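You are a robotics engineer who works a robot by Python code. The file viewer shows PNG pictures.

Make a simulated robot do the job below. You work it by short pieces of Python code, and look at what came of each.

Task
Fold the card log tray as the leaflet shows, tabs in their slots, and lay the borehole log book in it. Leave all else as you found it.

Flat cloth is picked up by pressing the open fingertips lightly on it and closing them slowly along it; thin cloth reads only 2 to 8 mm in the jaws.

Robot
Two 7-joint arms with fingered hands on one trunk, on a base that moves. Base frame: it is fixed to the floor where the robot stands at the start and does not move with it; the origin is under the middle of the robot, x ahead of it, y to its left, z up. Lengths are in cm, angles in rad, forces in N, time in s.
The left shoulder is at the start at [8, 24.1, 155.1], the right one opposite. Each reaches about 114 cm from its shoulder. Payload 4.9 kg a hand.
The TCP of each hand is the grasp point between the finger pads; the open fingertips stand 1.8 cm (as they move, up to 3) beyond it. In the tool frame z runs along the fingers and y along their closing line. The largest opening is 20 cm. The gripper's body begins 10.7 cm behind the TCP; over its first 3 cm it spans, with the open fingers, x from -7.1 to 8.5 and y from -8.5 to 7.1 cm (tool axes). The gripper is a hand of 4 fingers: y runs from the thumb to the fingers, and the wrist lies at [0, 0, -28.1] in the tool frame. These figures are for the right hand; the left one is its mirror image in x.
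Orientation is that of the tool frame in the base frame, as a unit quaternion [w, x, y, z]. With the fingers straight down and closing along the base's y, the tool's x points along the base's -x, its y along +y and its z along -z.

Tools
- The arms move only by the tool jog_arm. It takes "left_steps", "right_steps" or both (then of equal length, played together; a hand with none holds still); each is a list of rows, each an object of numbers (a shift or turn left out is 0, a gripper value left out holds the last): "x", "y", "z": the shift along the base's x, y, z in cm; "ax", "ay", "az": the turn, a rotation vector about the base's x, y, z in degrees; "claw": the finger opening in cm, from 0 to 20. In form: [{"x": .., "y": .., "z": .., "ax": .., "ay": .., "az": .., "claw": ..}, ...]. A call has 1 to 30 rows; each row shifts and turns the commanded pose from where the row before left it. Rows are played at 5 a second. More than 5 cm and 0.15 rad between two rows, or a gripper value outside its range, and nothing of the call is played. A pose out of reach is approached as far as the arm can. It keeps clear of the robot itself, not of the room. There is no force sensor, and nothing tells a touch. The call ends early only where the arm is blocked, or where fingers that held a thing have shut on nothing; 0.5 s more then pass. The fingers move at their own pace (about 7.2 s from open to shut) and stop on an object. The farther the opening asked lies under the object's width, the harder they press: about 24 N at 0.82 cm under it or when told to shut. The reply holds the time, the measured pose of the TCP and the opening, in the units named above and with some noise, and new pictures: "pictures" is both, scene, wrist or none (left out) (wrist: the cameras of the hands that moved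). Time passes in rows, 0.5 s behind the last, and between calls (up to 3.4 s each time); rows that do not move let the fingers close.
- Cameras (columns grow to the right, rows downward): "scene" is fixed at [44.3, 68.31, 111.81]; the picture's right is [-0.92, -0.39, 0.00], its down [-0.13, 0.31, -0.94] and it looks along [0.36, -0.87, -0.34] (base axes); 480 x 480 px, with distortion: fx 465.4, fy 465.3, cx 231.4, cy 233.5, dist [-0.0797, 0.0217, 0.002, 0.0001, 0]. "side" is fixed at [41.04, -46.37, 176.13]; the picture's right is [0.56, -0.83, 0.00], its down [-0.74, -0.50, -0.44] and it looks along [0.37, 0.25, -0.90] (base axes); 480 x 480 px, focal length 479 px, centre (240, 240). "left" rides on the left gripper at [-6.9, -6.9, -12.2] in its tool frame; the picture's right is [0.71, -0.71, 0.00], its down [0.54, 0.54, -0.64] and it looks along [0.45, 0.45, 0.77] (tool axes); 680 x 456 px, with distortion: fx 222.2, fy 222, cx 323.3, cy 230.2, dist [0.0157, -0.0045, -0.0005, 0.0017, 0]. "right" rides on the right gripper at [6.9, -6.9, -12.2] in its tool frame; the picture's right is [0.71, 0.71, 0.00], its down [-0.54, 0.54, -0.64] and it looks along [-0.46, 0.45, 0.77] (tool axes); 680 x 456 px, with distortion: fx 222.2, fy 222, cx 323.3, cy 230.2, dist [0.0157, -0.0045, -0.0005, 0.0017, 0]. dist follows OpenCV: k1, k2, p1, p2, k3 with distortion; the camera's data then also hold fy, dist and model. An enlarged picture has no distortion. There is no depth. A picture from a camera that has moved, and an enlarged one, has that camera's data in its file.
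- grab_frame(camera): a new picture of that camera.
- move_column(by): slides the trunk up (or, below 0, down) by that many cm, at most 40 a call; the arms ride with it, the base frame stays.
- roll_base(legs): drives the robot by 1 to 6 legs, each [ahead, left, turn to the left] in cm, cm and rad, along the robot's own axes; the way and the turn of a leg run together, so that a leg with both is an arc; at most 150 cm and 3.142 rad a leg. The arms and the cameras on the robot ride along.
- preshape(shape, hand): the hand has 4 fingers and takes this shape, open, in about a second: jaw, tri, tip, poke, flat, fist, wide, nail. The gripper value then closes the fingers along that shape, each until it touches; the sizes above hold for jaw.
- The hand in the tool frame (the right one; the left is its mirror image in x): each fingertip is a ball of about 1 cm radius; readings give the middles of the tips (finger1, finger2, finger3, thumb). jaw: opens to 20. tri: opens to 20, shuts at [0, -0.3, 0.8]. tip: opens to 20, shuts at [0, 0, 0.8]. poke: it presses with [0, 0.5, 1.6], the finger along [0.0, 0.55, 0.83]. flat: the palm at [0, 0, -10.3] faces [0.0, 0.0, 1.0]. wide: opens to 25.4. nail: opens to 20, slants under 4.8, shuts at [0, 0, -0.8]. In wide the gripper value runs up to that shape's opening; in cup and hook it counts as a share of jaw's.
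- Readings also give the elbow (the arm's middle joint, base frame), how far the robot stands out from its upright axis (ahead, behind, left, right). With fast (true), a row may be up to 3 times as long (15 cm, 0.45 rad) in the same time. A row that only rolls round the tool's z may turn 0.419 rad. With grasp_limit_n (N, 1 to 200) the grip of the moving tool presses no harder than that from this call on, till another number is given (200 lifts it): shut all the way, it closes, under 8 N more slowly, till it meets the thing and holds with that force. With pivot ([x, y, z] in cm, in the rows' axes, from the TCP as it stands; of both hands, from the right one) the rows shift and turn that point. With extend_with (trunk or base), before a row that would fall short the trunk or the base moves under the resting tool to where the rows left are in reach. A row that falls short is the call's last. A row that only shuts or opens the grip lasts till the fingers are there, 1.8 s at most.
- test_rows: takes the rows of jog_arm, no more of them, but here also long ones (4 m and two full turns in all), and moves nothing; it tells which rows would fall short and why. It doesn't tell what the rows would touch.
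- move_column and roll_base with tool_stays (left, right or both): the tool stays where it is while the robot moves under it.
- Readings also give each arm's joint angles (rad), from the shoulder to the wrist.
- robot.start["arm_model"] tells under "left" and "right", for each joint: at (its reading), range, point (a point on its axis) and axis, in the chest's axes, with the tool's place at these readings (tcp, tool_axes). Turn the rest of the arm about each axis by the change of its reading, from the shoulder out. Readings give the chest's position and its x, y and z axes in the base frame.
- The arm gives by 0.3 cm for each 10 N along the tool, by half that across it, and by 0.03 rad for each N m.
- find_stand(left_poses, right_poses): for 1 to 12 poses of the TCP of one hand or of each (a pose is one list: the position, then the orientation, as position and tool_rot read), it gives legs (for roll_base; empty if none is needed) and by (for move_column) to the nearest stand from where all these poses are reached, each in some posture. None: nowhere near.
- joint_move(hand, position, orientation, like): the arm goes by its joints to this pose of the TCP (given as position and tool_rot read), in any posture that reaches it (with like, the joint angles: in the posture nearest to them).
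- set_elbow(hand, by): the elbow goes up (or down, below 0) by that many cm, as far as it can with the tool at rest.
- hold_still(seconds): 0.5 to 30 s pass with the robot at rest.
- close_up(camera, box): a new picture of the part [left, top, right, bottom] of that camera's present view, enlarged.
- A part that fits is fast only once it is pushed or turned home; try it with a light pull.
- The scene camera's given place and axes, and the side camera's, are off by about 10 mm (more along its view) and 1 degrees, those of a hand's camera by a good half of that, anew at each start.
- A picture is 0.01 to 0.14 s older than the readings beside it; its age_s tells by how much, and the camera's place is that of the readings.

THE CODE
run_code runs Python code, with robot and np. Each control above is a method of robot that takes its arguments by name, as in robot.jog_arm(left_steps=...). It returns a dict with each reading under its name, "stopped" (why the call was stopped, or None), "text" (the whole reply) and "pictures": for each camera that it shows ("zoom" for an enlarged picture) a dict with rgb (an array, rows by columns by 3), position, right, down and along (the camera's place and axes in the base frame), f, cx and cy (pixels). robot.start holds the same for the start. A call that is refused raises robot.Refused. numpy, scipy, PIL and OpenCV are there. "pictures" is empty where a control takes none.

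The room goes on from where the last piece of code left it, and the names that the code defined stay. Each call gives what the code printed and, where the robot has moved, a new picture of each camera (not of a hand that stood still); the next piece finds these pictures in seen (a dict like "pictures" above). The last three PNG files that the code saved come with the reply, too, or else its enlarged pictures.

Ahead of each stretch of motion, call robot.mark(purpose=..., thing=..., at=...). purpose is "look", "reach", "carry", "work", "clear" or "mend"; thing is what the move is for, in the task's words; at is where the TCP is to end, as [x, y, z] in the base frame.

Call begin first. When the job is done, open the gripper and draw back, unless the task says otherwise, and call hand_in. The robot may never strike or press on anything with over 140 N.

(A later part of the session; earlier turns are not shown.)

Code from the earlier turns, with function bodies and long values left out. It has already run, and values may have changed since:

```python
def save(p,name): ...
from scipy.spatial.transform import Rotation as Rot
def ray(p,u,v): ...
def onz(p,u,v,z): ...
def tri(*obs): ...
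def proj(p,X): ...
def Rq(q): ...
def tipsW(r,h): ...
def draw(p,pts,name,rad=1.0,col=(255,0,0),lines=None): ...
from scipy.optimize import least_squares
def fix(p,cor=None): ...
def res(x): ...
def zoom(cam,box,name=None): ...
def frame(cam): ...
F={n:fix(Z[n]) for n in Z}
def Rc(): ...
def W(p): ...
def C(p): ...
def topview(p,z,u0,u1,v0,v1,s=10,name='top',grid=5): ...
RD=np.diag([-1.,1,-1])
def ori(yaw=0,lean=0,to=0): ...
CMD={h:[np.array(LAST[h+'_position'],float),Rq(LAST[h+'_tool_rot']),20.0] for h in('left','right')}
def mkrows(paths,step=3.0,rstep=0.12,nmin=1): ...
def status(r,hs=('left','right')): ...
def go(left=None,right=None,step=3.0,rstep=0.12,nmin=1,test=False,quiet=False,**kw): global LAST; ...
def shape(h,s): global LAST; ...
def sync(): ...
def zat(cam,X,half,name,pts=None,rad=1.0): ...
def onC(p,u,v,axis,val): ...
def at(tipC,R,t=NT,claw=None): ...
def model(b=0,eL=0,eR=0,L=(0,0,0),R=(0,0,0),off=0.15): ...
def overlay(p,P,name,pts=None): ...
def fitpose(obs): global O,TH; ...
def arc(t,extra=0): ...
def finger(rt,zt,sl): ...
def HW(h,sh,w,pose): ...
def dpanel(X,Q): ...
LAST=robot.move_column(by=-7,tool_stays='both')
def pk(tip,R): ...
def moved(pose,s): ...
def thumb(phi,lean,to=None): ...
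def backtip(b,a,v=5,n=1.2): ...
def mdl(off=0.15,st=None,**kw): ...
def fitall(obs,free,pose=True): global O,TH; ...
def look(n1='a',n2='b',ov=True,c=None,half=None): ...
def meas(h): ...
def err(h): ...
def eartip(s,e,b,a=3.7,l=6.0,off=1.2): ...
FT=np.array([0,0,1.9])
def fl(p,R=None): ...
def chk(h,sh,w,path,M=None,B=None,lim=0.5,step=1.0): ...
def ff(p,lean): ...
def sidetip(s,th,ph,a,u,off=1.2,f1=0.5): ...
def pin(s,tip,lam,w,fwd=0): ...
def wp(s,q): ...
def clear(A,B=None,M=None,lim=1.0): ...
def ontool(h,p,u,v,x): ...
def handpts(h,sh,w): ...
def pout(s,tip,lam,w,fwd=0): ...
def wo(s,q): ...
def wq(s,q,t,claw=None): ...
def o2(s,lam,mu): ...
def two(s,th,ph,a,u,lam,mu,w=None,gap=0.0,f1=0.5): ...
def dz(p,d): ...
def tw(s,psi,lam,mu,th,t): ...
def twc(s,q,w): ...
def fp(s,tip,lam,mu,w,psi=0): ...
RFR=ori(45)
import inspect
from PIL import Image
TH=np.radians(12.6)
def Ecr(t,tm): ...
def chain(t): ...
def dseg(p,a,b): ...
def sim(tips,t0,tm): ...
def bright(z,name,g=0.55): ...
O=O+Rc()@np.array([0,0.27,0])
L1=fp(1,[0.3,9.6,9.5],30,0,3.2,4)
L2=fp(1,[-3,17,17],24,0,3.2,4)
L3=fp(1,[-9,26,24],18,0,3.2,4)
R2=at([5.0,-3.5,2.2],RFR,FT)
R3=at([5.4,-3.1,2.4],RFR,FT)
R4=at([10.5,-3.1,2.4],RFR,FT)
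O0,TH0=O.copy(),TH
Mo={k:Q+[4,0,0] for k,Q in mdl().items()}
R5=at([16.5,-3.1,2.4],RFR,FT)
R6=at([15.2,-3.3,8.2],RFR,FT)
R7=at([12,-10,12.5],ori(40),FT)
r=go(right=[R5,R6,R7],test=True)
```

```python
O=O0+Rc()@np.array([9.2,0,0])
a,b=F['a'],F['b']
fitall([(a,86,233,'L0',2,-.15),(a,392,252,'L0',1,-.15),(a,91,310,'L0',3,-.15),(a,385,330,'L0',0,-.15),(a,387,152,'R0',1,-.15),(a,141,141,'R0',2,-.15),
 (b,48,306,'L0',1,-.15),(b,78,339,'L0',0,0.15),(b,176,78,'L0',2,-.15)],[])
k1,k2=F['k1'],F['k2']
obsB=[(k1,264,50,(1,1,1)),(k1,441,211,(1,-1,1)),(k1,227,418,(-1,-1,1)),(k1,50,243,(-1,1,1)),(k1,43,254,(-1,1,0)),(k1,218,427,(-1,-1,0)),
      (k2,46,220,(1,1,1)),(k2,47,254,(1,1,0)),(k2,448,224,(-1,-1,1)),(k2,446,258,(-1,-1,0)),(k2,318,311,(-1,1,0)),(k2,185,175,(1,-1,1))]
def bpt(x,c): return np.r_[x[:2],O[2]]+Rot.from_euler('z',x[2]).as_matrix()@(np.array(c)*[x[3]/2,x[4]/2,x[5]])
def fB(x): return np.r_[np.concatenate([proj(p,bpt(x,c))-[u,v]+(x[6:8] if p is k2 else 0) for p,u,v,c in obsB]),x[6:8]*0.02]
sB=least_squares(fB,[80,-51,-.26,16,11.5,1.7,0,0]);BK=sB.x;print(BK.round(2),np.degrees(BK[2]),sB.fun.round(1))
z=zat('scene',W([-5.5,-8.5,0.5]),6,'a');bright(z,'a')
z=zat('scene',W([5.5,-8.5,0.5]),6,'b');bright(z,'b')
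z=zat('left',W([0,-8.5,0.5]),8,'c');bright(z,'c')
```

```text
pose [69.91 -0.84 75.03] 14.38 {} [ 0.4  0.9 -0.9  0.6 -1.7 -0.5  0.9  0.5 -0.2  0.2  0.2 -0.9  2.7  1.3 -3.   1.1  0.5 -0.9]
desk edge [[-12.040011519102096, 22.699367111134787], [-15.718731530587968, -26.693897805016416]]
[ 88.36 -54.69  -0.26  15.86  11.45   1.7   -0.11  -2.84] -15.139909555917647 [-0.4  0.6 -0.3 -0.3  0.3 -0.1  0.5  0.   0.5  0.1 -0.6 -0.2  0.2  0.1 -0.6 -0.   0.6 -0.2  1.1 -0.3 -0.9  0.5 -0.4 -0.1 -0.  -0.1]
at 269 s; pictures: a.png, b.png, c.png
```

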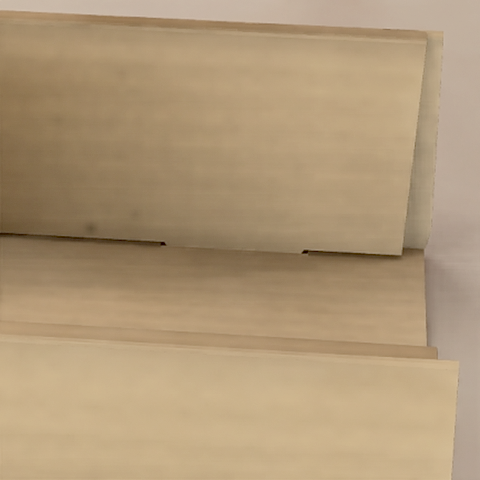

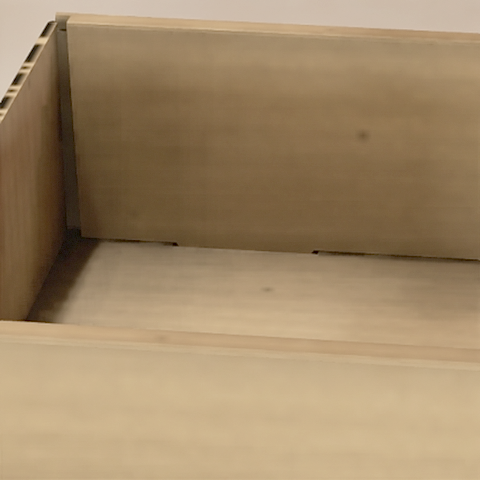

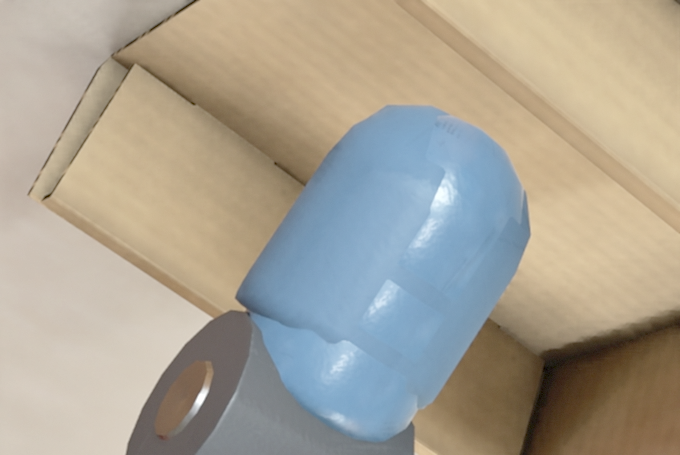

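```python
def Ry(deg): return Rot.from_euler('z',deg,degrees=True).as_matrix()@RD
def P7(p,R):
    q=Rot.from_matrix(R).as_quat();return [float(x) for x in list(p)+[q[3],q[0],q[1],q[2]]]
Rb=Ry(np.degrees(BK[2])+45);Rt=Ry(np.degrees(TH)+45)
pb=np.r_[BK[:2],O[2]+1.95];pt=W([1.0,0,2.3])
poses=[P7(pb,Rb),P7(pb+[0,0,10],Rb),P7(pt+[0,0,9],Rt),P7(pt,Rt),P7(pb+[2,-1,0],Rb)]
r=robot.find_stand(right_poses=poses);print(r['text'] if isinstance(r,dict) else r)
print(LAST['text'][:1800])
r=go(right=[(pb+[0,0,10],Rb,None),(pb,Rb,None)],test=True)
```

```text
legs: [[22.5, -7.5, 0.0]]
by: -10.0
time_s: 269.3
left_position: [45.86, 23.81, 98.86]
left_tool_rot: [0.158, 0.977, 0.141, 0.008]
left_width: 3.31
left_shape: tip
left_fingertips: [[-14.66, 0.0, -1.25], [0.01, 2.47, 0.75], [14.6, -0.02, -1.22], [0.05, -2.54, 0.7]]
left_joint angles: [1.321, 1.573, -1.936, 2.412, 1.381, -1.025, -0.192]
left_elbow: [22.88, 66.37, 136.93]
right_position: [74.39, -9.67, 89.37]
right_tool_rot: [0.004, -0.439, 0.899, 0.001]
right_width: 19.54
right_shape: flat
right_fingertips: [[3.17, 0.54, 1.89], [-0.08, 3.45, 1.88], [-2.4, 0.39, 1.82], [0.02, 2.72, -1.03]]
right_joint angles: [0.314, 0.744, -0.855, 1.435, 0.574, -1.904, -1.873]
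right_elbow: [39.87, -31.31, 107.13]
right joints allow a turn about the tool's z of: [5.934, -1.396]
trunk travel left (down, up): [-39.9, 44.1]
robot x, y, heading: [0.25, -0.11, 0.001]
stands out: [81.6, 30.0, 74.5, 39.6]
chest position: [0.54, 0.12, 138.18]
chest axes: [[1.0, 0.0002, -0.004], [-0.0002, 1.0, -0.0012], [0.004, 0.0012, 1.0]]
20 right hand would fall short: row 15, 16, 17, 18, 19, 20 (row 15: the arm is stretched; short by 0.7 cm and 0.0 rad; the last pose is in reach with the trunk moved by -20.0 cm; with extend_with the robot looks for a place from which the rows are in reach)
right fingertips at the last pose, as now bent (base frame): [[85.1, -55.9, 75.2], [86.5, -51.9, 75.2], [90.0, -53.3, 75.3], [86.8, -52.5, 78.1]]
at 269 s; pictures: scene, side
```

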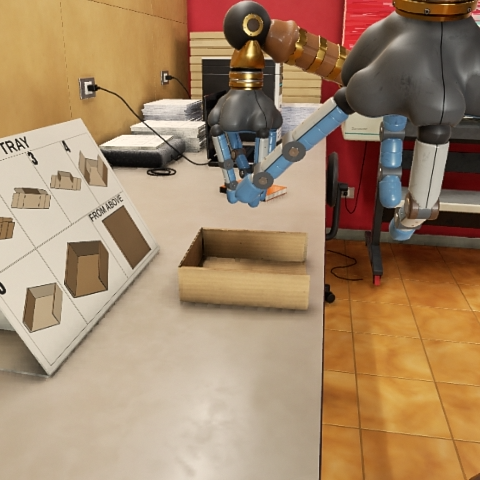

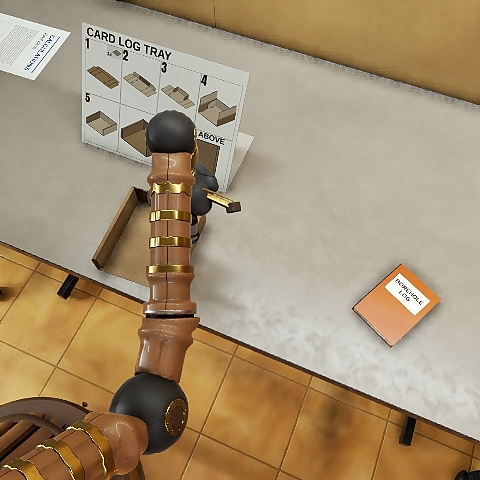

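```python
sp=frame('side');sc=frame('scene')
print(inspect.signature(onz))
print('feet',onz(sp,61,296,3),onz(sp,405,444,3),'chair',onz(sc,330,298,0),onz(sc,377,286,0))
print('robot rim',onz(sp,95,410,10),onz(sp,60,398,10),onz(sp,140,475,10))
for sh in ([10,-4,0],[10,-4,-8],[8,-4,-10]):
    sh=np.array(sh,float);print(sh)
    for path in ([(pb-sh+[0,0,10],Rb,None),(pb-sh+[1.5,-.5,0],Rb,None),(pb-sh+[0,0,8],Rb,None),(pt-sh+[0,0,8.5],Rt,None),(pt-sh,Rt,None),(pt-sh+[0,0,12],Rt,None)],):
        rows,_=mkrows({'right':path},10,0.4,1)
        print(robot.test_rows(right_steps=rows['right'])['text'][:300])
```

```text
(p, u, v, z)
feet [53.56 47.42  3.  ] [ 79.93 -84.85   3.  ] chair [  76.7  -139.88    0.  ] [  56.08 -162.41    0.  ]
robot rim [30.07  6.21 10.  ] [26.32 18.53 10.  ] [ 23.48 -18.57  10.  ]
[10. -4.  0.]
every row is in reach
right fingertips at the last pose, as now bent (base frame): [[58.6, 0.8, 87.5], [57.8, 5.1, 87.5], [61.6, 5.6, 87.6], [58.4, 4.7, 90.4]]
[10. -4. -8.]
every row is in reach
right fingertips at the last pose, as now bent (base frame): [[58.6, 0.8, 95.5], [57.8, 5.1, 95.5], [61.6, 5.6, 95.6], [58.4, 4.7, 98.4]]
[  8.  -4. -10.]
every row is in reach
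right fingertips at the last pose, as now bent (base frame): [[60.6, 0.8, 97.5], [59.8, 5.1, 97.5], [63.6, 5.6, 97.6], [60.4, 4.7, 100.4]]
at 269 s; pictures: scene, side
```

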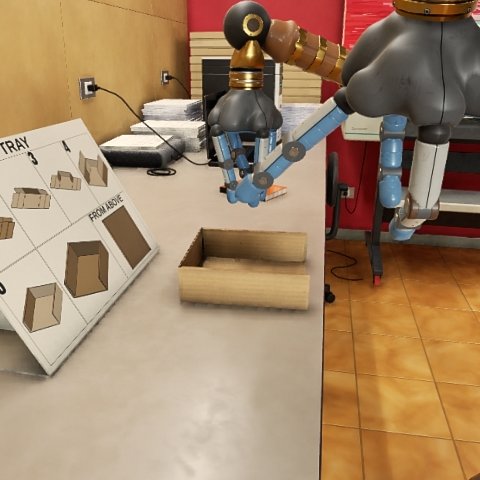

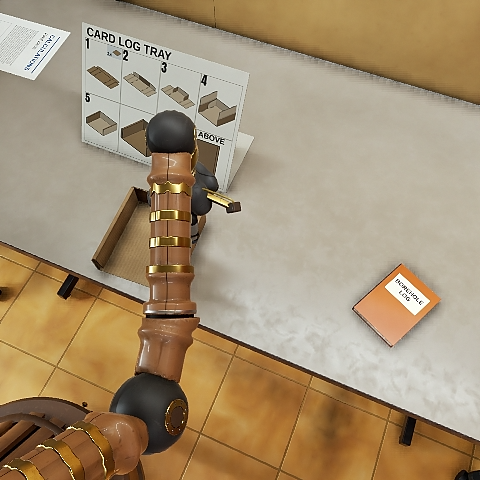

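```python
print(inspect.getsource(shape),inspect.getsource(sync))
sh=np.array([11,-4.5,0.])
robot.mark(purpose='reach',thing='borehole log book',at=list(map(float,pb)))
shape('right','jaw')
go(right=[(pb-sh+[0,0,8.5],Rb,None)],step=4.0,quiet=True)
LAST=robot.roll_base(legs=[[11,-4.5,0]]);print(LAST['text'][:1300])
```

```text
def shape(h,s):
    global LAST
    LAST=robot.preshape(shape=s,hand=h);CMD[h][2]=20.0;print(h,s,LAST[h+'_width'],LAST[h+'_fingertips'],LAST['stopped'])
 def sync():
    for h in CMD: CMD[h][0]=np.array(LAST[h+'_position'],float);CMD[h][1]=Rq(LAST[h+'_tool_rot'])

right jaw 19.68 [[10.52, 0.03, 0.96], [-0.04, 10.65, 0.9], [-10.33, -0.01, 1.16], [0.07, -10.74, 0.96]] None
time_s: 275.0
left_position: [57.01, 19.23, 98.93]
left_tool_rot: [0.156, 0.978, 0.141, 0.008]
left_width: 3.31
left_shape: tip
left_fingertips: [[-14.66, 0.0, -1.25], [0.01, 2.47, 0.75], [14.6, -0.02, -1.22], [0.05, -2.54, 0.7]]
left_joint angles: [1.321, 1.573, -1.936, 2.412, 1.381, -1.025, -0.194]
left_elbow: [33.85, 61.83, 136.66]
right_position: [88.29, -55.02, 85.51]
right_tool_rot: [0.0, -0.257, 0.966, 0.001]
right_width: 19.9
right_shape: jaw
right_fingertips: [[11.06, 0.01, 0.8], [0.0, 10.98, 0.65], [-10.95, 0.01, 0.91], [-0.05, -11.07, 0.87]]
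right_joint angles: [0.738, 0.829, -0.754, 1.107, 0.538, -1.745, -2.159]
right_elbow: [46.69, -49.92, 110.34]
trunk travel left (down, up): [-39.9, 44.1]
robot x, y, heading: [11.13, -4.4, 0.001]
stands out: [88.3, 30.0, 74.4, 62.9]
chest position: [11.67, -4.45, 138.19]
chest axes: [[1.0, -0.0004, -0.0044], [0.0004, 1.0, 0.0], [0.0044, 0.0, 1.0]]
at 275 s; pictures: scene, right, left, side
```

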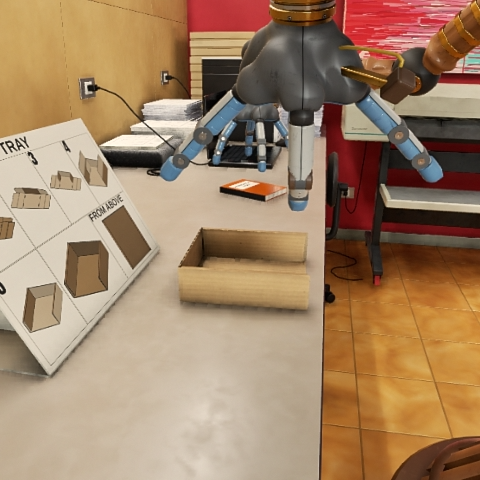

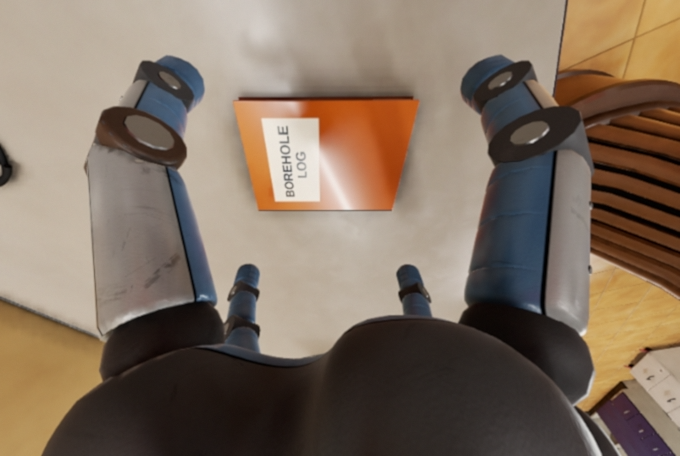

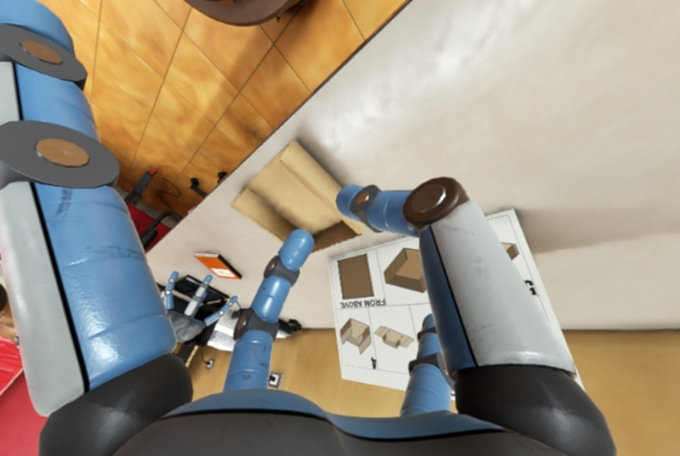

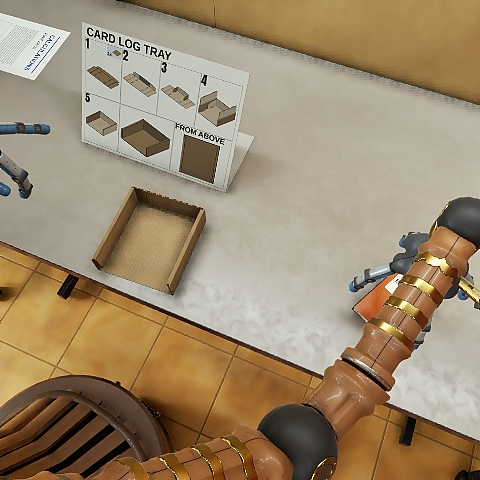

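```python
sync()
z=zat('right',np.r_[BK[:2],O[2]+1.7],8,'k3')
z=zat('side',W([0,0,2]),15,'b');overlay(z,mdl(-.15),'b')
z=zoom('scene',[200,115,300,215],'k2')
for n in('k3','k2'): Image.fromarray(F[n]['rgb']).save(n+'.png')
for c_ in [(1,1,1),(1,-1,1),(-1,-1,1),(-1,1,1)]: print(c_,proj(F['k3'],bpt(BK,c_)).round(1))
print([proj(F['k2'],t).round(0) for t in tipsW(LAST,'right')])
```

```text
(1, 1, 1) [143.3 359.7]
(1, -1, 1) [72.4 40.9]
(-1, -1, 1) [615.1  42.4]
(-1, 1, 1) [533.4 360.4]
[array([440., 213.]), array([296., 255.]), array([ 78., 224.]), array([229., 184.])]
at 275 s; pictures: b.png, k3.png, k2.png
```

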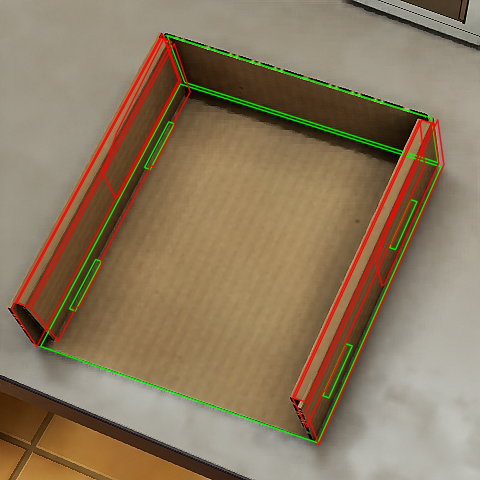

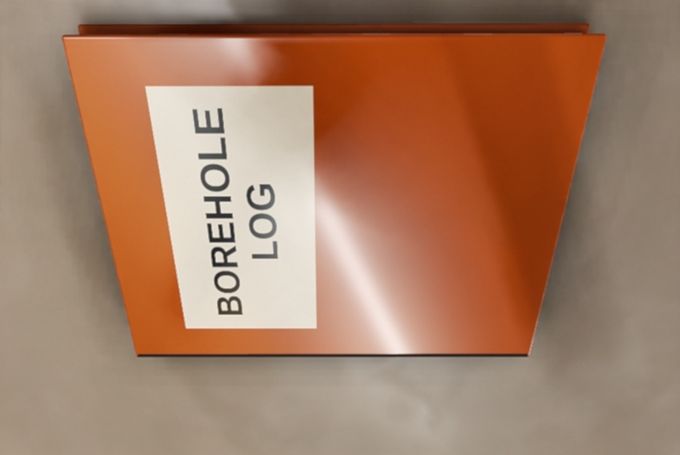

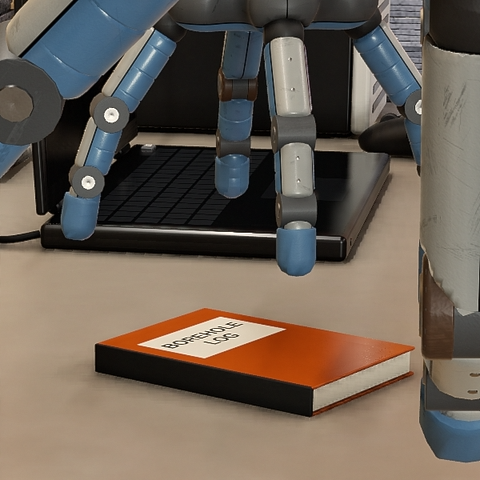

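```python
k3=F['k3'];Q=np.array([onz(k3,u,v,O[2]+1.7) for u,v in((137,356),(63,35),(606,35),(529,356))]);print(Q.round(2),Q.mean(0))
d=(Q[0]-Q[3]+Q[1]-Q[2])/2;azB=np.degrees(np.arctan2(d[1],d[0]));print(azB,np.linalg.norm(d),np.linalg.norm(Q[0]-Q[1]))
cB=0.65*Q.mean(0)[:2]+0.35*BK[:2]
pb=np.r_[cB,O[2]+1.92];Rb=Ry(azB+45)
b=F['b']
fitall([(b,9,307,'L0',1,-.15),(b,39,345,'L0',0,0),(b,161,33,'L0',2,-.15),(b,317,443,'R0',0,0),(b,439,121,'R0',2,-.15)]+[(seen_a,u,v,k,i,-.15) for seen_a,u,v,k,i in []],[])
r=go(right=[(pb+[0,0,3],Rb,None),(pb,Rb,None)],test=True)
if 'every row' in r['text']:
    robot.mark(purpose='reach',thing='borehole log book',at=list(map(float,pb)))
    go(right=[(pb+[0,0,3],Rb,None),(pb,Rb,None),(None,None,15.5),None],step=[2,1,1,1],nmin=[1,1,1,3],grasp_limit_n=16)
    z=zoom('scene',[200,115,300,215],'k2');Image.fromarray(z['rgb']).save('k2.png')
```

```text
[[ 97.68 -51.47  76.73]
 [ 94.71 -62.5   76.73]
 [ 79.46 -58.41  76.73]
 [ 82.36 -47.35  76.73]] [ 88.55 -54.93  76.73]
-15.007450195298574 15.824303450837537 11.422163594611174
pose [69.93 -0.82 75.03] 14.19 {} [ 2.3  0.4 -0.8  1.   1.6 -0.4 -1.6  0.4 -1.5 -1.3]
desk edge [[-12.138843522129516, 22.645175112948053], [-15.65919723629745, -26.759629407737428]]
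3 every row is in reach
right fingertips at the last pose, as now bent (base frame): [[79.0, -60.3, 76.2], [83.0, -45.2, 76.2], [98.0, -49.3, 76.1], [94.0, -64.3, 76.2]]
t 279.5 stopped None
left C [-7.8 22.8 23.9] err [-0.19  0.19  0.  ] rot err [-0.13  0.03  0.13] w 3.31 q [1.319, 1.573, -1.936, 2.409, 1.382, -1.025, -0.195]
   tipsC [[-22.42, 22.65, 25.51], [-7.69, 20.22, 23.95], [6.8, 23.72, 24.63], [-7.87, 24.99, 22.45]] tool [[-14.66, 0.0, -1.25], [0.01, 2.47, 0.75], [14.6, -0.02, -1.22], [0.05, -2.54, 0.7]]
right C [  5.12 -57.24   3.08] err [ 0.38 -0.32  1.16] rot err [-3.42 -1.08 -0.09] w 15.31 q [0.703, 0.789, -0.778, 0.976, 0.473, -1.557, -2.176]
   tipsC [[-3.4, -59.6, 2.29], [2.84, -48.98, 1.67], [13.57, -54.95, 2.33], [7.37, -65.47, 2.83]] tool [[8.84, 0.09, 0.77], [-0.04, 8.65, 0.87], [-8.75, -0.03, 0.77], [0.06, -8.5, 0.78]]
at 280 s; pictures: scene, right, side, k2.png
```

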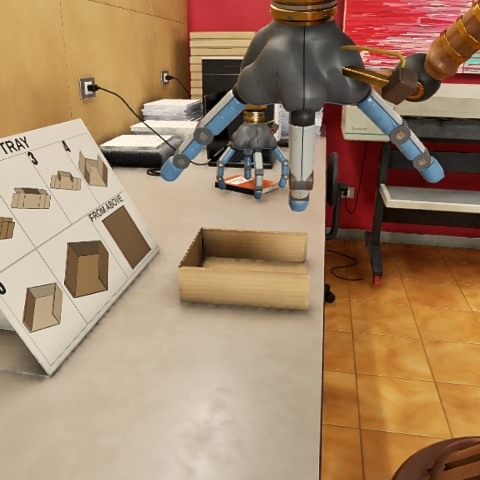

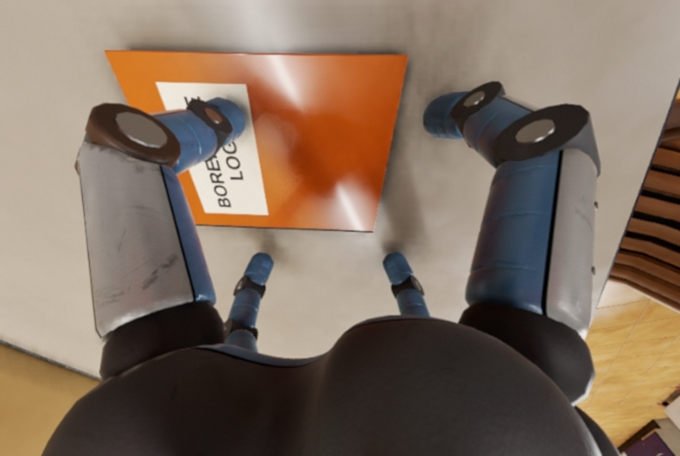

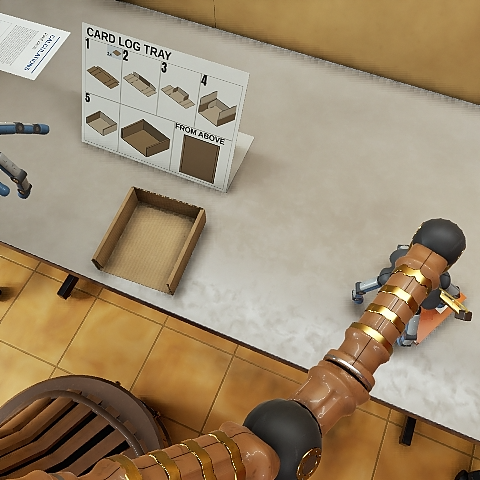

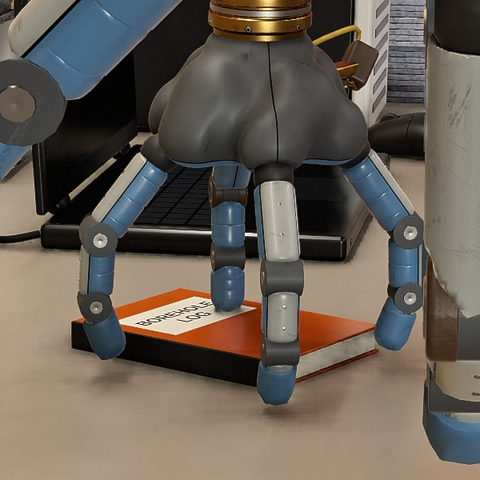

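```python
zr=frame('right')
Q2=np.array([onz(zr,u,v,O[2]+1.7) for u,v in((105,50),(408,56),(373,232))]);print(Q2.round(2),(Q2[0]+Q2[2])/2, np.degrees(np.arctan2(*(Q2[0]-Q2[1])[1::-1])))
print(tipsW(LAST,'right').round(2));print(LAST['text'][:900])
k2=F['k2'];print([onz(k2,u,v,O[2]+h).round(2) for u,v,h in((71,321,1.7),(72,348,0),(178,288,1.7),(377,352,0))])
z=zoom('scene',[208,160,298,210],'k4');Image.fromarray(z['rgb']).save('k4.png')
```

```text
[[ 98.13 -66.95  76.73]
 [ 83.   -62.71  76.73]
 [ 86.05 -51.72  76.73]] [ 92.09 -59.34  76.73] -15.657621976637923
[[ 81.25 -59.43  77.32]
 [ 84.69 -47.6   76.7 ]
 [ 96.55 -50.76  77.36]
 [ 93.13 -62.49  77.86]]
time_s: 279.5
left_position: [56.78, 19.37, 98.93]
left_tool_rot: [0.157, 0.977, 0.142, 0.008]
left_width: 3.31
left_shape: tip
left_fingertips: [[-14.66, 0.0, -1.25], [0.01, 2.47, 0.75], [14.6, -0.02, -1.22], [0.05, -2.54, 0.7]]
left_joint angles: [1.319, 1.573, -1.936, 2.409, 1.382, -1.025, -0.195]
left_elbow: [33.88, 61.82, 137.02]
right_position: [88.93, -55.06, 78.11]
right_tool_rot: [0.009, -0.258, 0.966, -0.03]
right_width: 15.31
right_shape: jaw
right_fingertips: [[8.84, 0.09, 0.77], [-0.04, 8.65, 0.87], [-8.75, -0.03, 0.77], [0.06, -8.5, 0.78]]
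right_joint angles: [0.703, 0.789, -0.778, 0.976, 0.473, -1.557, -2.176]
right_elbow: [46.65, -48.31, 108.76]
right joints allow a turn about the tool's z of: [5.585, -0.873]
trunk travel left (down, up): [-39.9, 44.1]
robot x, y, heading: [11.11, -4.39, 0.001]
stands out: [88.0, 30.0, 74.5, 62.2]
chest position: [11.35, -4.39, 138.21]
ch
[array([101.45, -56.43,  76.73]), array([101.29, -56.19,  75.03]), array([ 98.46, -67.44,  76.73]), array([ 82.98, -62.78,  75.03])]
at 280 s; pictures: k4.png
```

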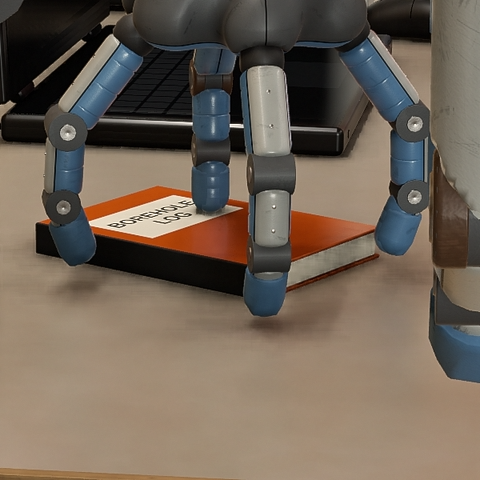

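```python
cB=(Q2[0]+Q2[2])[:2]/2+[-0.03,0.06];azB=-15.6
pb=np.r_[cB,O[2]+2.2];Rb=Ry(azB+45)
up=CMD['right'][0]+[0,0,3.2]
path=[(up,None,None),(pb+[0,0,3.0],Rb,19.0)]
r=go(right=path+[(pb,Rb,None),(pb+[-2,3,5],Rb,None)],test=True)
if 'every row' in r['text']:
    robot.mark(purpose='mend',thing='borehole log book',at=list(map(float,pb)))
    go(right=path,step=[1.1,1.0],nmin=[1,7])
    z=zoom('scene',[195,115,295,215],'k2');Image.fromarray(z['rgb']).save('k2.png')
```

```text
8 every row is in reach
right fingertips at the last pose, as now bent (base frame): [[82.4, -60.5, 81.5], [85.8, -48.6, 81.5], [97.7, -51.9, 81.5], [94.2, -63.6, 81.4]]
t 282.3 stopped None
left C [-7.72 22.61 23.78] err [-0.11  0.01 -0.12] rot err [-0.13  0.03  0.13] w 3.31 q [1.321, 1.573, -1.936, 2.412, 1.381, -1.025, -0.192]
   tipsC [[-22.35, 22.47, 25.39], [-7.62, 20.03, 23.83], [6.88, 23.54, 24.51], [-7.79, 24.81, 22.33]] tool [[-14.66, 0.0, -1.25], [0.01, 2.47, 0.75], [14.6, -0.02, -1.22], [0.05, -2.54, 0.7]]
right C [  7.17 -62.06   5.29] err [0.05 0.03 0.09] rot err [-0.23 -0.12  0.15] w 18.91 q [0.618, 0.96, -0.71, 0.663, 0.565, -1.494, -2.29]
   tipsC [[-2.93, -64.77, 4.43], [4.37, -52.0, 4.44], [17.24, -59.27, 4.63], [9.94, -72.15, 4.55]] tool [[10.46, 0.07, 0.85], [0.04, 10.45, 0.8], [-10.45, 0.03, 0.67], [0.0, -10.46, 0.79]]
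at 282 s; pictures: scene, right, side, k2.png
```

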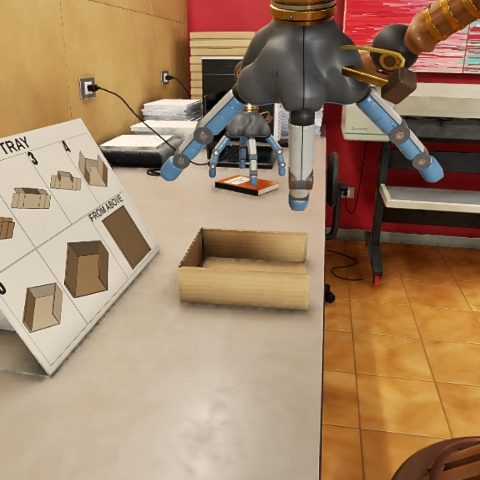

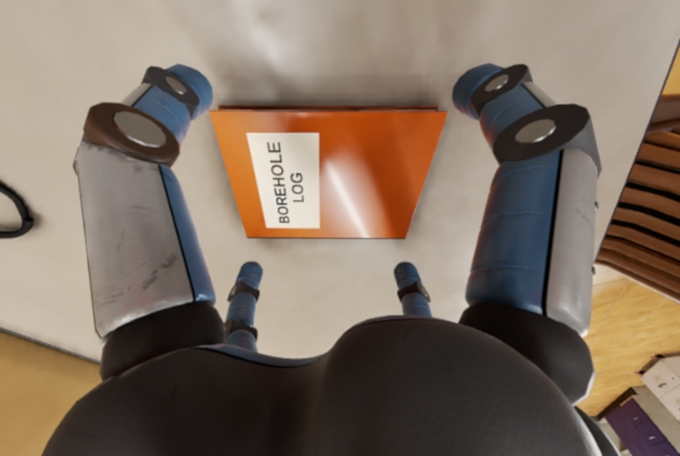

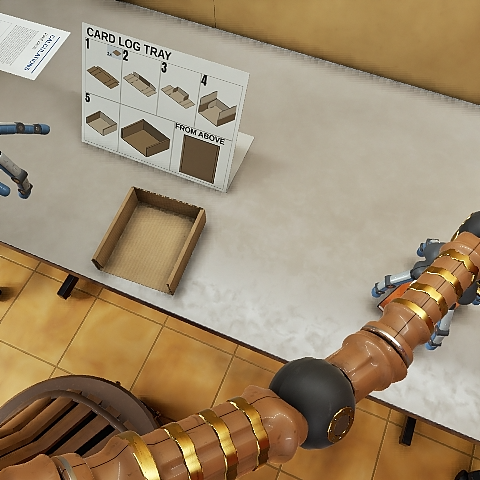

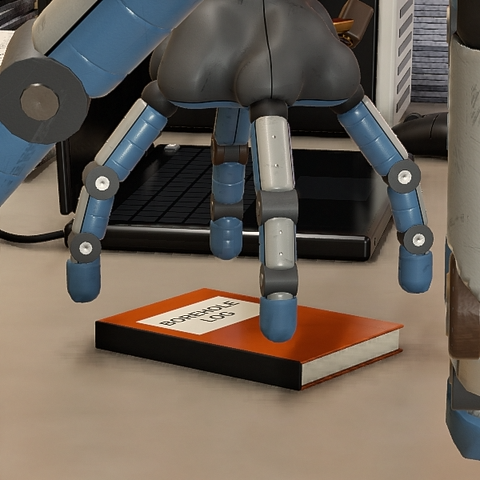

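```python
zr=frame('right')
Q3=np.array([onz(zr,u,v,O[2]+1.7) for u,v in((247,238.5),(208,110),(447,111),(406,239.5))]);print(Q3.round(2),Q3.mean(0),pb)
d=(Q3[0]-Q3[3]+Q3[1]-Q3[2])/2;az3=np.degrees(np.arctan2(d[1],d[0]));print(az3,np.linalg.norm(d),np.linalg.norm(Q3[0]-Q3[1]))
e=np.array(LAST['right_position'])-CMD['right'][0];print(e)
if np.linalg.norm(Q3.mean(0)[:2]-pb[:2])<0.6:
    pb=np.r_[(Q3.mean(0)[:2]-e[:2]),O[2]+2.15];Rb=Ry((az3+azB)/2+45)
    robot.mark(purpose='reach',thing='borehole log book',at=list(map(float,pb)))
    go(right=[(pb+[0,0,1.4],Rb,None),(pb,Rb,None)],step=[.8,.5])
    z=zoom('scene',[200,140,290,210],'k2');Image.fromarray(z['rgb']).save('k2.png')
```

```text
[[101.47 -55.82  76.73]
 [ 98.36 -67.04  76.73]
 [ 83.08 -62.77  76.73]
 [ 86.03 -51.49  76.73]] [ 92.23 -59.28  76.73] [ 92.06 -59.28  77.23]
-15.631814446510306 15.94680483796415 11.644077749950723
[0.04 0.05 0.09]
t 284.5 stopped None
left C [-7.72 22.61 23.77] err [-0.11  0.01 -0.13] rot err [-0.13  0.03  0.13] w 3.31 q [1.321, 1.573, -1.936, 2.412, 1.381, -1.025, -0.194]
   tipsC [[-22.35, 22.47, 25.38], [-7.62, 20.03, 23.82], [6.88, 23.54, 24.5], [-7.79, 24.81, 22.32]] tool [[-14.66, 0.0, -1.25], [0.01, 2.47, 0.75], [14.6, -0.02, -1.22], [0.05, -2.54, 0.7]]
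right C [  7.29 -62.19   2.23] err [ 0.06 -0.01  0.08] rot err [-0.23 -0.12  0.16] w 18.91 q [0.572, 0.981, -0.698, 0.524, 0.571, -1.398, -2.325]
   tipsC [[-2.81, -64.89, 1.37], [4.49, -52.13, 1.38], [17.37, -59.4, 1.57], [10.07, -72.28, 1.49]] tool [[10.46, 0.07, 0.85], [0.04, 10.45, 0.8], [-10.45, 0.03, 0.67], [0.0, -10.46, 0.79]]
at 284 s; pictures: scene, right, side, k2.png
```

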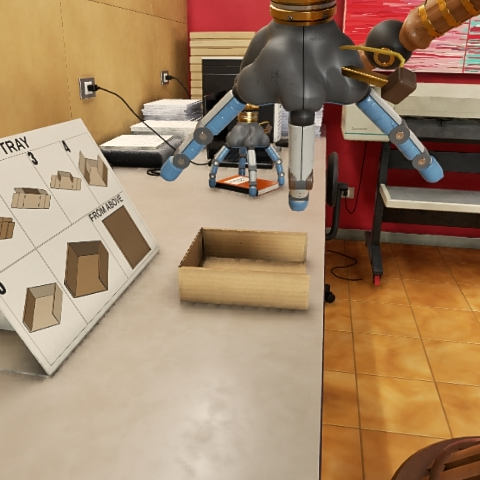

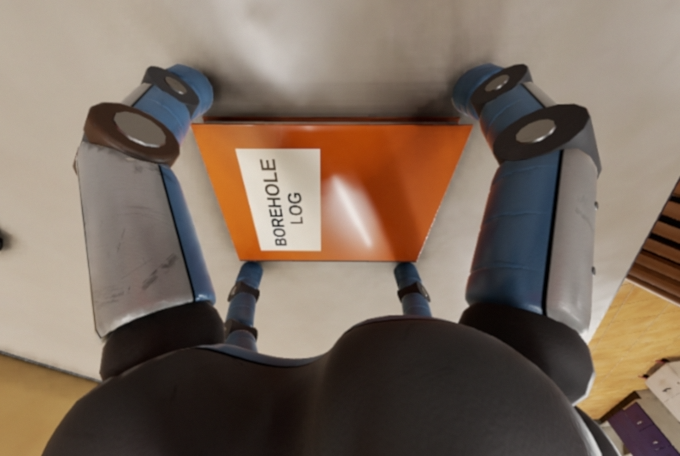

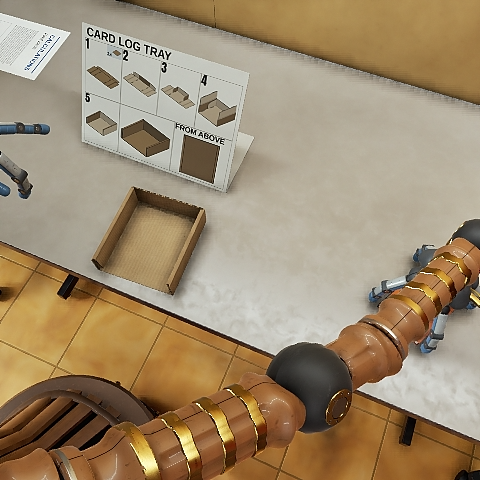

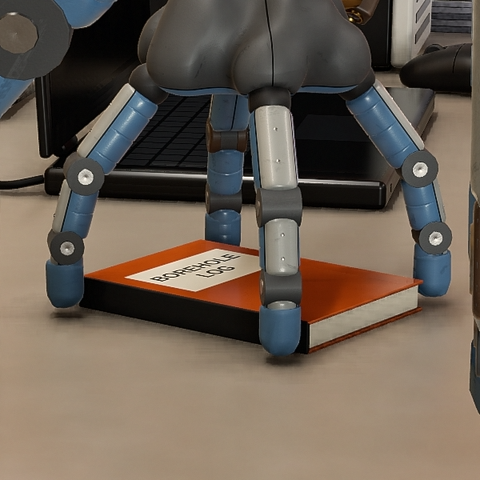

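```python
zr2=frame('right')
z5=zoom('right',[160,50,500,278],'k5');Image.fromarray(z5['rgb']).save('k5.png')
z6=zoom('right',[420,50,520,117+20],'k6');bright(z6,'k6',0.7)
z7=zoom('scene',[204,172,264,202],'k7');Image.fromarray(z7['rgb']).save('k7.png')
for h in(1.7,1.9,2.1):
  for p,pts in((k3,((137,356),(63,35),(606,35),(529,356))),(zr,((247,238.5),(208,110),(447,111),(406,239.5))),(zr2,((240,261),(190,124),(473,125),(416,262)))):
    Qx=np.array([onz(p,u,v,O[2]+h) for u,v in pts]);print(h,np.linalg.norm(Qx[0]-Qx[3]).round(2),np.linalg.norm(Qx[1]-Qx[2]).round(2),np.linalg.norm(Qx[0]-Qx[1]).round(2),Qx.mean(0).round(2))
```

```text
1.7 15.86 15.78 11.42 [ 88.55 -54.93  76.73]
1.7 16.03 15.86 11.64 [ 92.23 -59.28  76.73]
1.7 15.91 15.91 11.58 [ 92.02 -59.22  76.73]
1.9 15.72 15.64 11.32 [ 88.53 -55.02  76.93]
1.9 15.84 15.67 11.5 [ 92.21 -59.39  76.93]
1.9 15.67 15.67 11.41 [ 91.98 -59.36  76.93]
2.1 15.57 15.49 11.21 [ 88.51 -55.11  77.13]
2.1 15.64 15.47 11.36 [ 92.18 -59.5   77.13]
2.1 15.43 15.44 11.24 [ 91.95 -59.49  77.13]
at 284 s; pictures: k5.png, k6.png, k7.png
```

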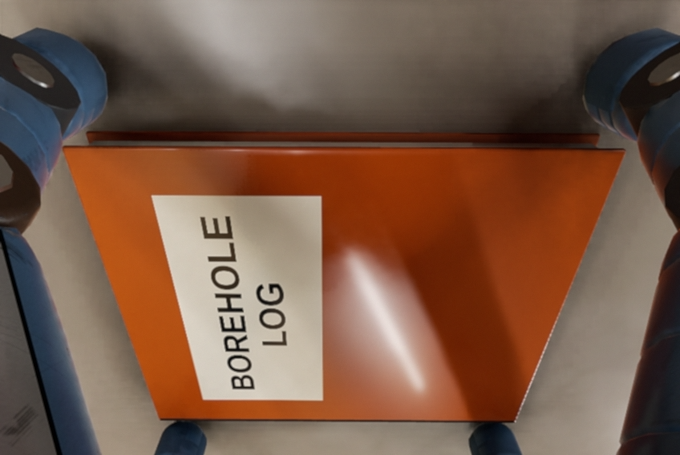

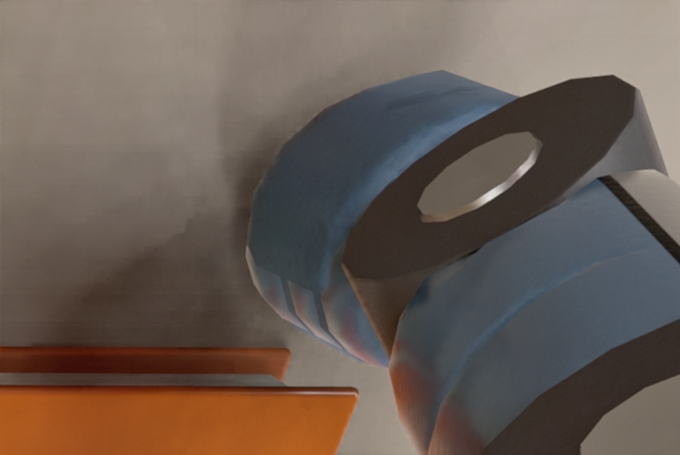

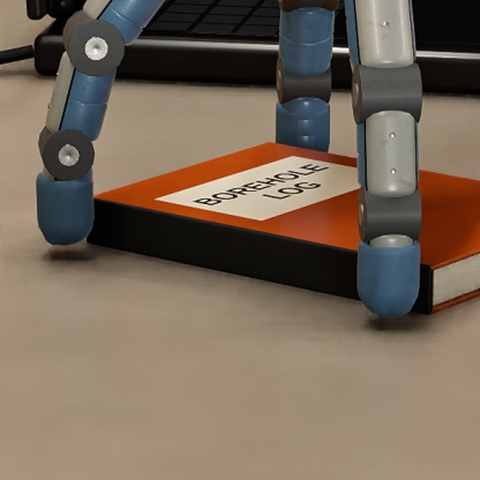

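```python
robot.mark(purpose='reach',thing='borehole log book',at=list(map(float,pb)))
go(right=[(None,None,16.4),None],nmin=[1,2],grasp_limit_n=10)
z5=zoom('right',[160,50,500,278],'k5');Image.fromarray(z5['rgb']).save('k5.png')
z=zoom('scene',[200,140,290,210],'k2');Image.fromarray(z['rgb']).save('k2.png')
```

```text
t 286.0 stopped None
left C [-7.72 22.6  23.76] err [-0.1  -0.   -0.14] rot err [-0.13  0.03  0.13] w 3.31 q [1.321, 1.573, -1.936, 2.412, 1.381, -1.025, -0.192]
   tipsC [[-22.34, 22.45, 25.37], [-7.61, 20.02, 23.81], [6.89, 23.53, 24.49], [-7.79, 24.8, 22.31]] tool [[-14.66, 0.0, -1.25], [0.01, 2.47, 0.75], [14.6, -0.02, -1.22], [0.05, -2.54, 0.7]]
right C [  7.27 -62.17   2.18] err [0.03 0.01 0.03] rot err [-0.11 -0.    0.16] w 16.63 q [0.571, 0.983, -0.698, 0.518, 0.574, -1.396, -2.328]
   tipsC [[-1.34, -64.73, 1.25], [5.11, -53.47, 1.1], [15.95, -59.62, 1.29], [9.74, -71.12, 1.19]] tool [[8.98, -0.19, 0.93], [-0.22, 8.97, 1.06], [-9.05, 0.16, 0.89], [-0.02, -9.28, 1.01]]
at 286 s; pictures: scene, right, side, k5.png, k2.png
```

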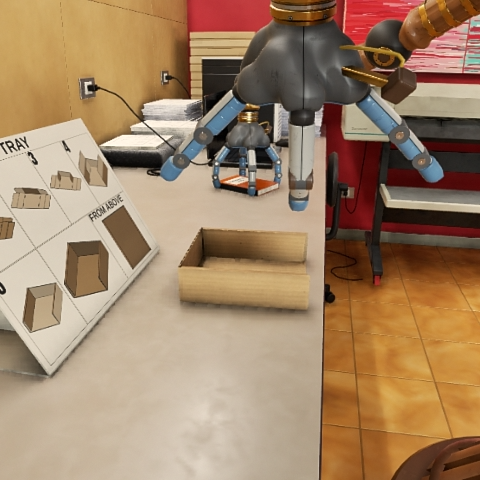

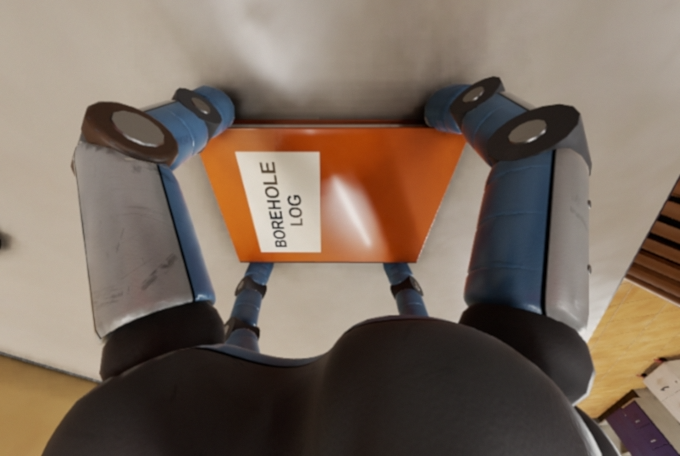

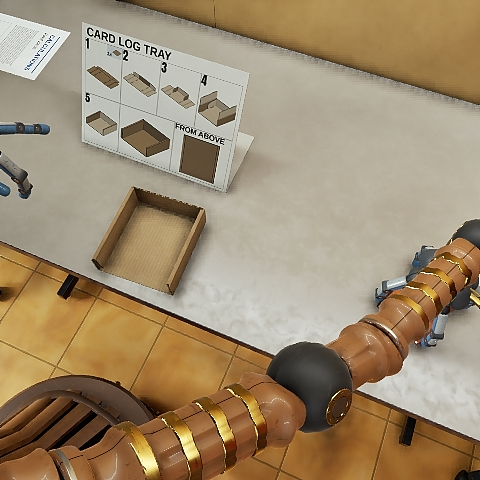

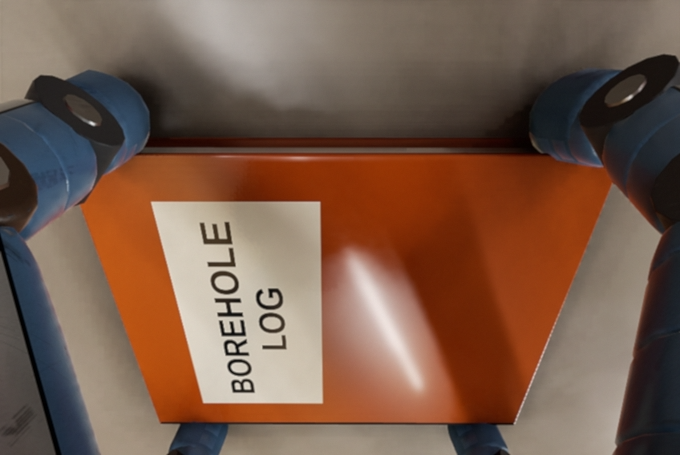

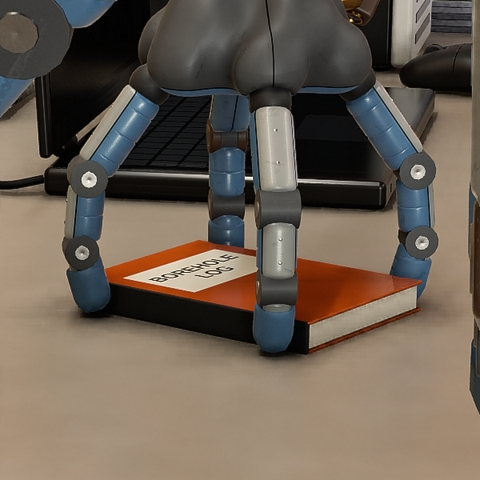

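```python
Rt=Ry(np.degrees(TH)+45);pt=W([0.8,0,2.5])
robot.mark(purpose='carry',thing='borehole log book',at=list(map(float,pt)))
go(right=[(pb+[-0.1,0.05,0.8],Rb,None),(pb+[-1.0,0.6,2.6],Rb,None)],step=[.4,.8])
z5=zoom('right',[160,50,500,278],'k5');Image.fromarray(z5['rgb']).save('k5.png')
z=zoom('scene',[200,135,290,205],'k2');Image.fromarray(z['rgb']).save('k2.png')
```

```text
t 287.8 stopped None
left C [-7.71 22.6  23.76] err [-0.09 -0.01 -0.14] rot err [-0.13  0.03  0.13] w 3.31 q [1.321, 1.573, -1.936, 2.412, 1.381, -1.025, -0.192]
   tipsC [[-22.33, 22.45, 25.37], [-7.6, 20.02, 23.81], [6.9, 23.52, 24.49], [-7.78, 24.79, 22.31]] tool [[-14.66, 0.0, -1.25], [0.01, 2.47, 0.75], [14.6, -0.02, -1.22], [0.05, -2.54, 0.7]]
right C [  6.42 -61.28   4.9 ] err [0.   0.08 0.15] rot err [-0.23 -0.12  0.16] w 16.72 q [0.646, 0.916, -0.714, 0.75, 0.545, -1.525, -2.269]
   tipsC [[-2.28, -63.84, 3.97], [4.12, -52.47, 3.89], [15.0, -58.82, 3.86], [8.9, -70.22, 3.93]] tool [[9.07, -0.16, 0.92], [-0.11, 9.11, 0.97], [-8.92, 0.1, 1.05], [-0.02, -9.28, 1.01]]
at 288 s; pictures: scene, right, side, k5.png, k2.png
```

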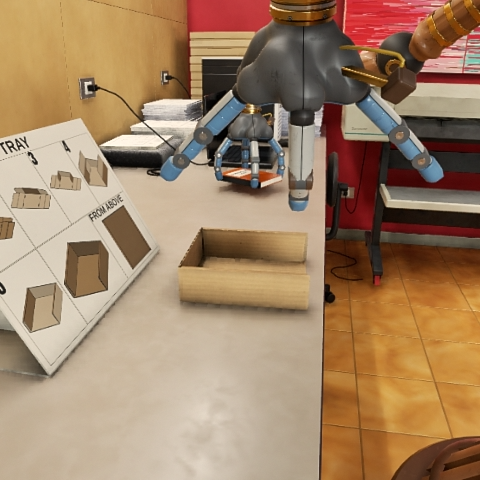

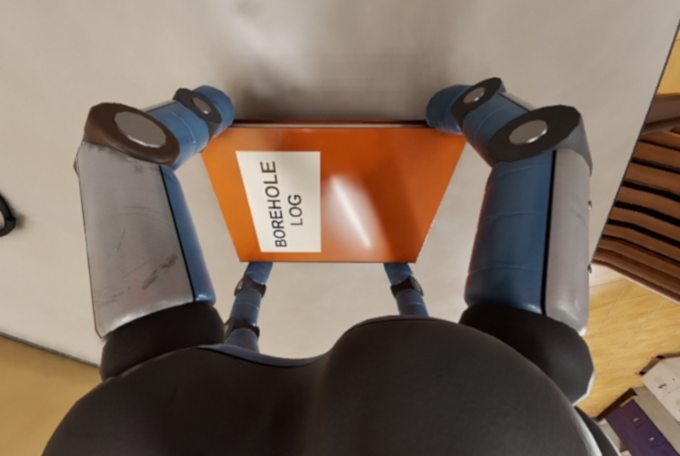

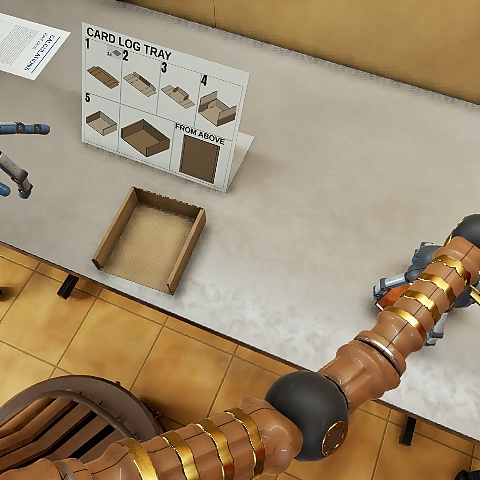

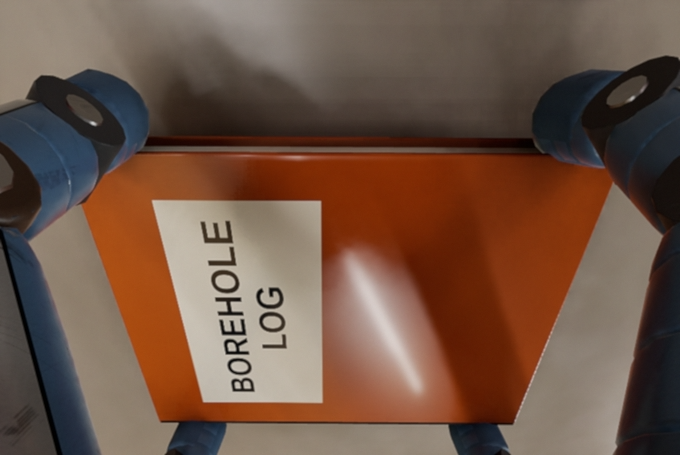

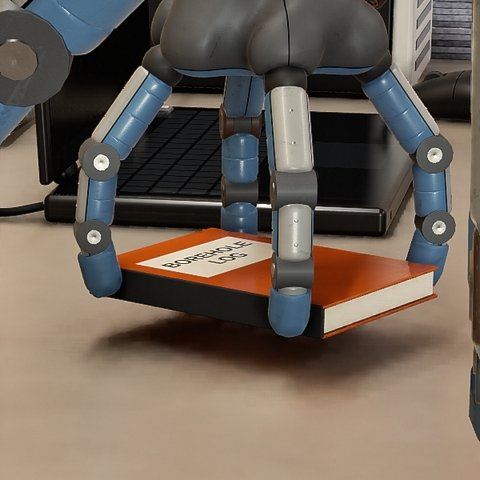

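```python
p_s=CMD['right'][0].copy();p_e=W([0.8,0,9.8]);y0=(az3+azB)/2+45;y1=np.degrees(TH)+45
path=[]
N=24
for i in range(1,N+1):
    s=0.5-0.5*np.cos(np.pi*i/N)
    p=p_s+(p_e-p_s)*s;p[2]=p_s[2]+(p_e[2]-p_s[2])*np.sin(min(1,s/0.6)*np.pi/2)
    path.append((p,Ry(y0+(y1-y0)*s),None))
r=go(right=path+[(pt,Rt,None)],step=4.5,test=True)
print(clear(HW('right','jaw',16.6,path[-1]),HW('left','tip',3.3,CMD['left']),None,12))
if 'every row' in r['text']:
    robot.mark(purpose='carry',thing='borehole log book',at=list(map(float,pt)))
    go(right=path,step=4.5)
    look(ov=True,c=[0,0,6],half=18)
    zr=frame('right');overlay(zr,mdl(-.15),'c')
```

```text
26 every row is in reach
right fingertips at the last pose, as now bent (base frame): [[66.2, -8.4, 76.7], [63.1, 4.2, 76.6], [75.3, 7.3, 76.6], [78.7, -5.2, 76.7]]
desk:f1 7.95, desk:f2 7.95, desk:f3 7.95, desk:th 7.95
t 293.7 stopped None
left C [-7.79 22.82 23.89] err [-0.18  0.21 -0.01] rot err [-0.13  0.03  0.13] w 3.31 q [1.318, 1.571, -1.936, 2.41, 1.379, -1.025, -0.19]
   tipsC [[-22.42, 22.67, 25.5], [-7.69, 20.24, 23.94], [6.81, 23.74, 24.62], [-7.87, 25.01, 22.44]] tool [[-14.66, 0.0, -1.25], [0.01, 2.47, 0.75], [14.6, -0.02, -1.22], [0.05, -2.54, 0.7]]
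right C [1.   0.19 9.99] err [0.2  0.19 0.19] rot err [-0.19 -0.17 -0.02] w 16.72 q [0.206, 0.534, -0.977, 1.686, 0.469, -1.958, -1.712]
   tipsC [[-5.3, -6.34, 9.07], [-5.36, 6.71, 8.98], [7.24, 6.56, 8.94], [7.57, -6.36, 9.02]] tool [[9.07, -0.16, 0.92], [-0.11, 9.11, 0.97], [-8.92, 0.1, 1.05], [-0.02, -9.28, 1.01]]
at 294 s; pictures: scene, right, side, a.png, b.png, c.png
```

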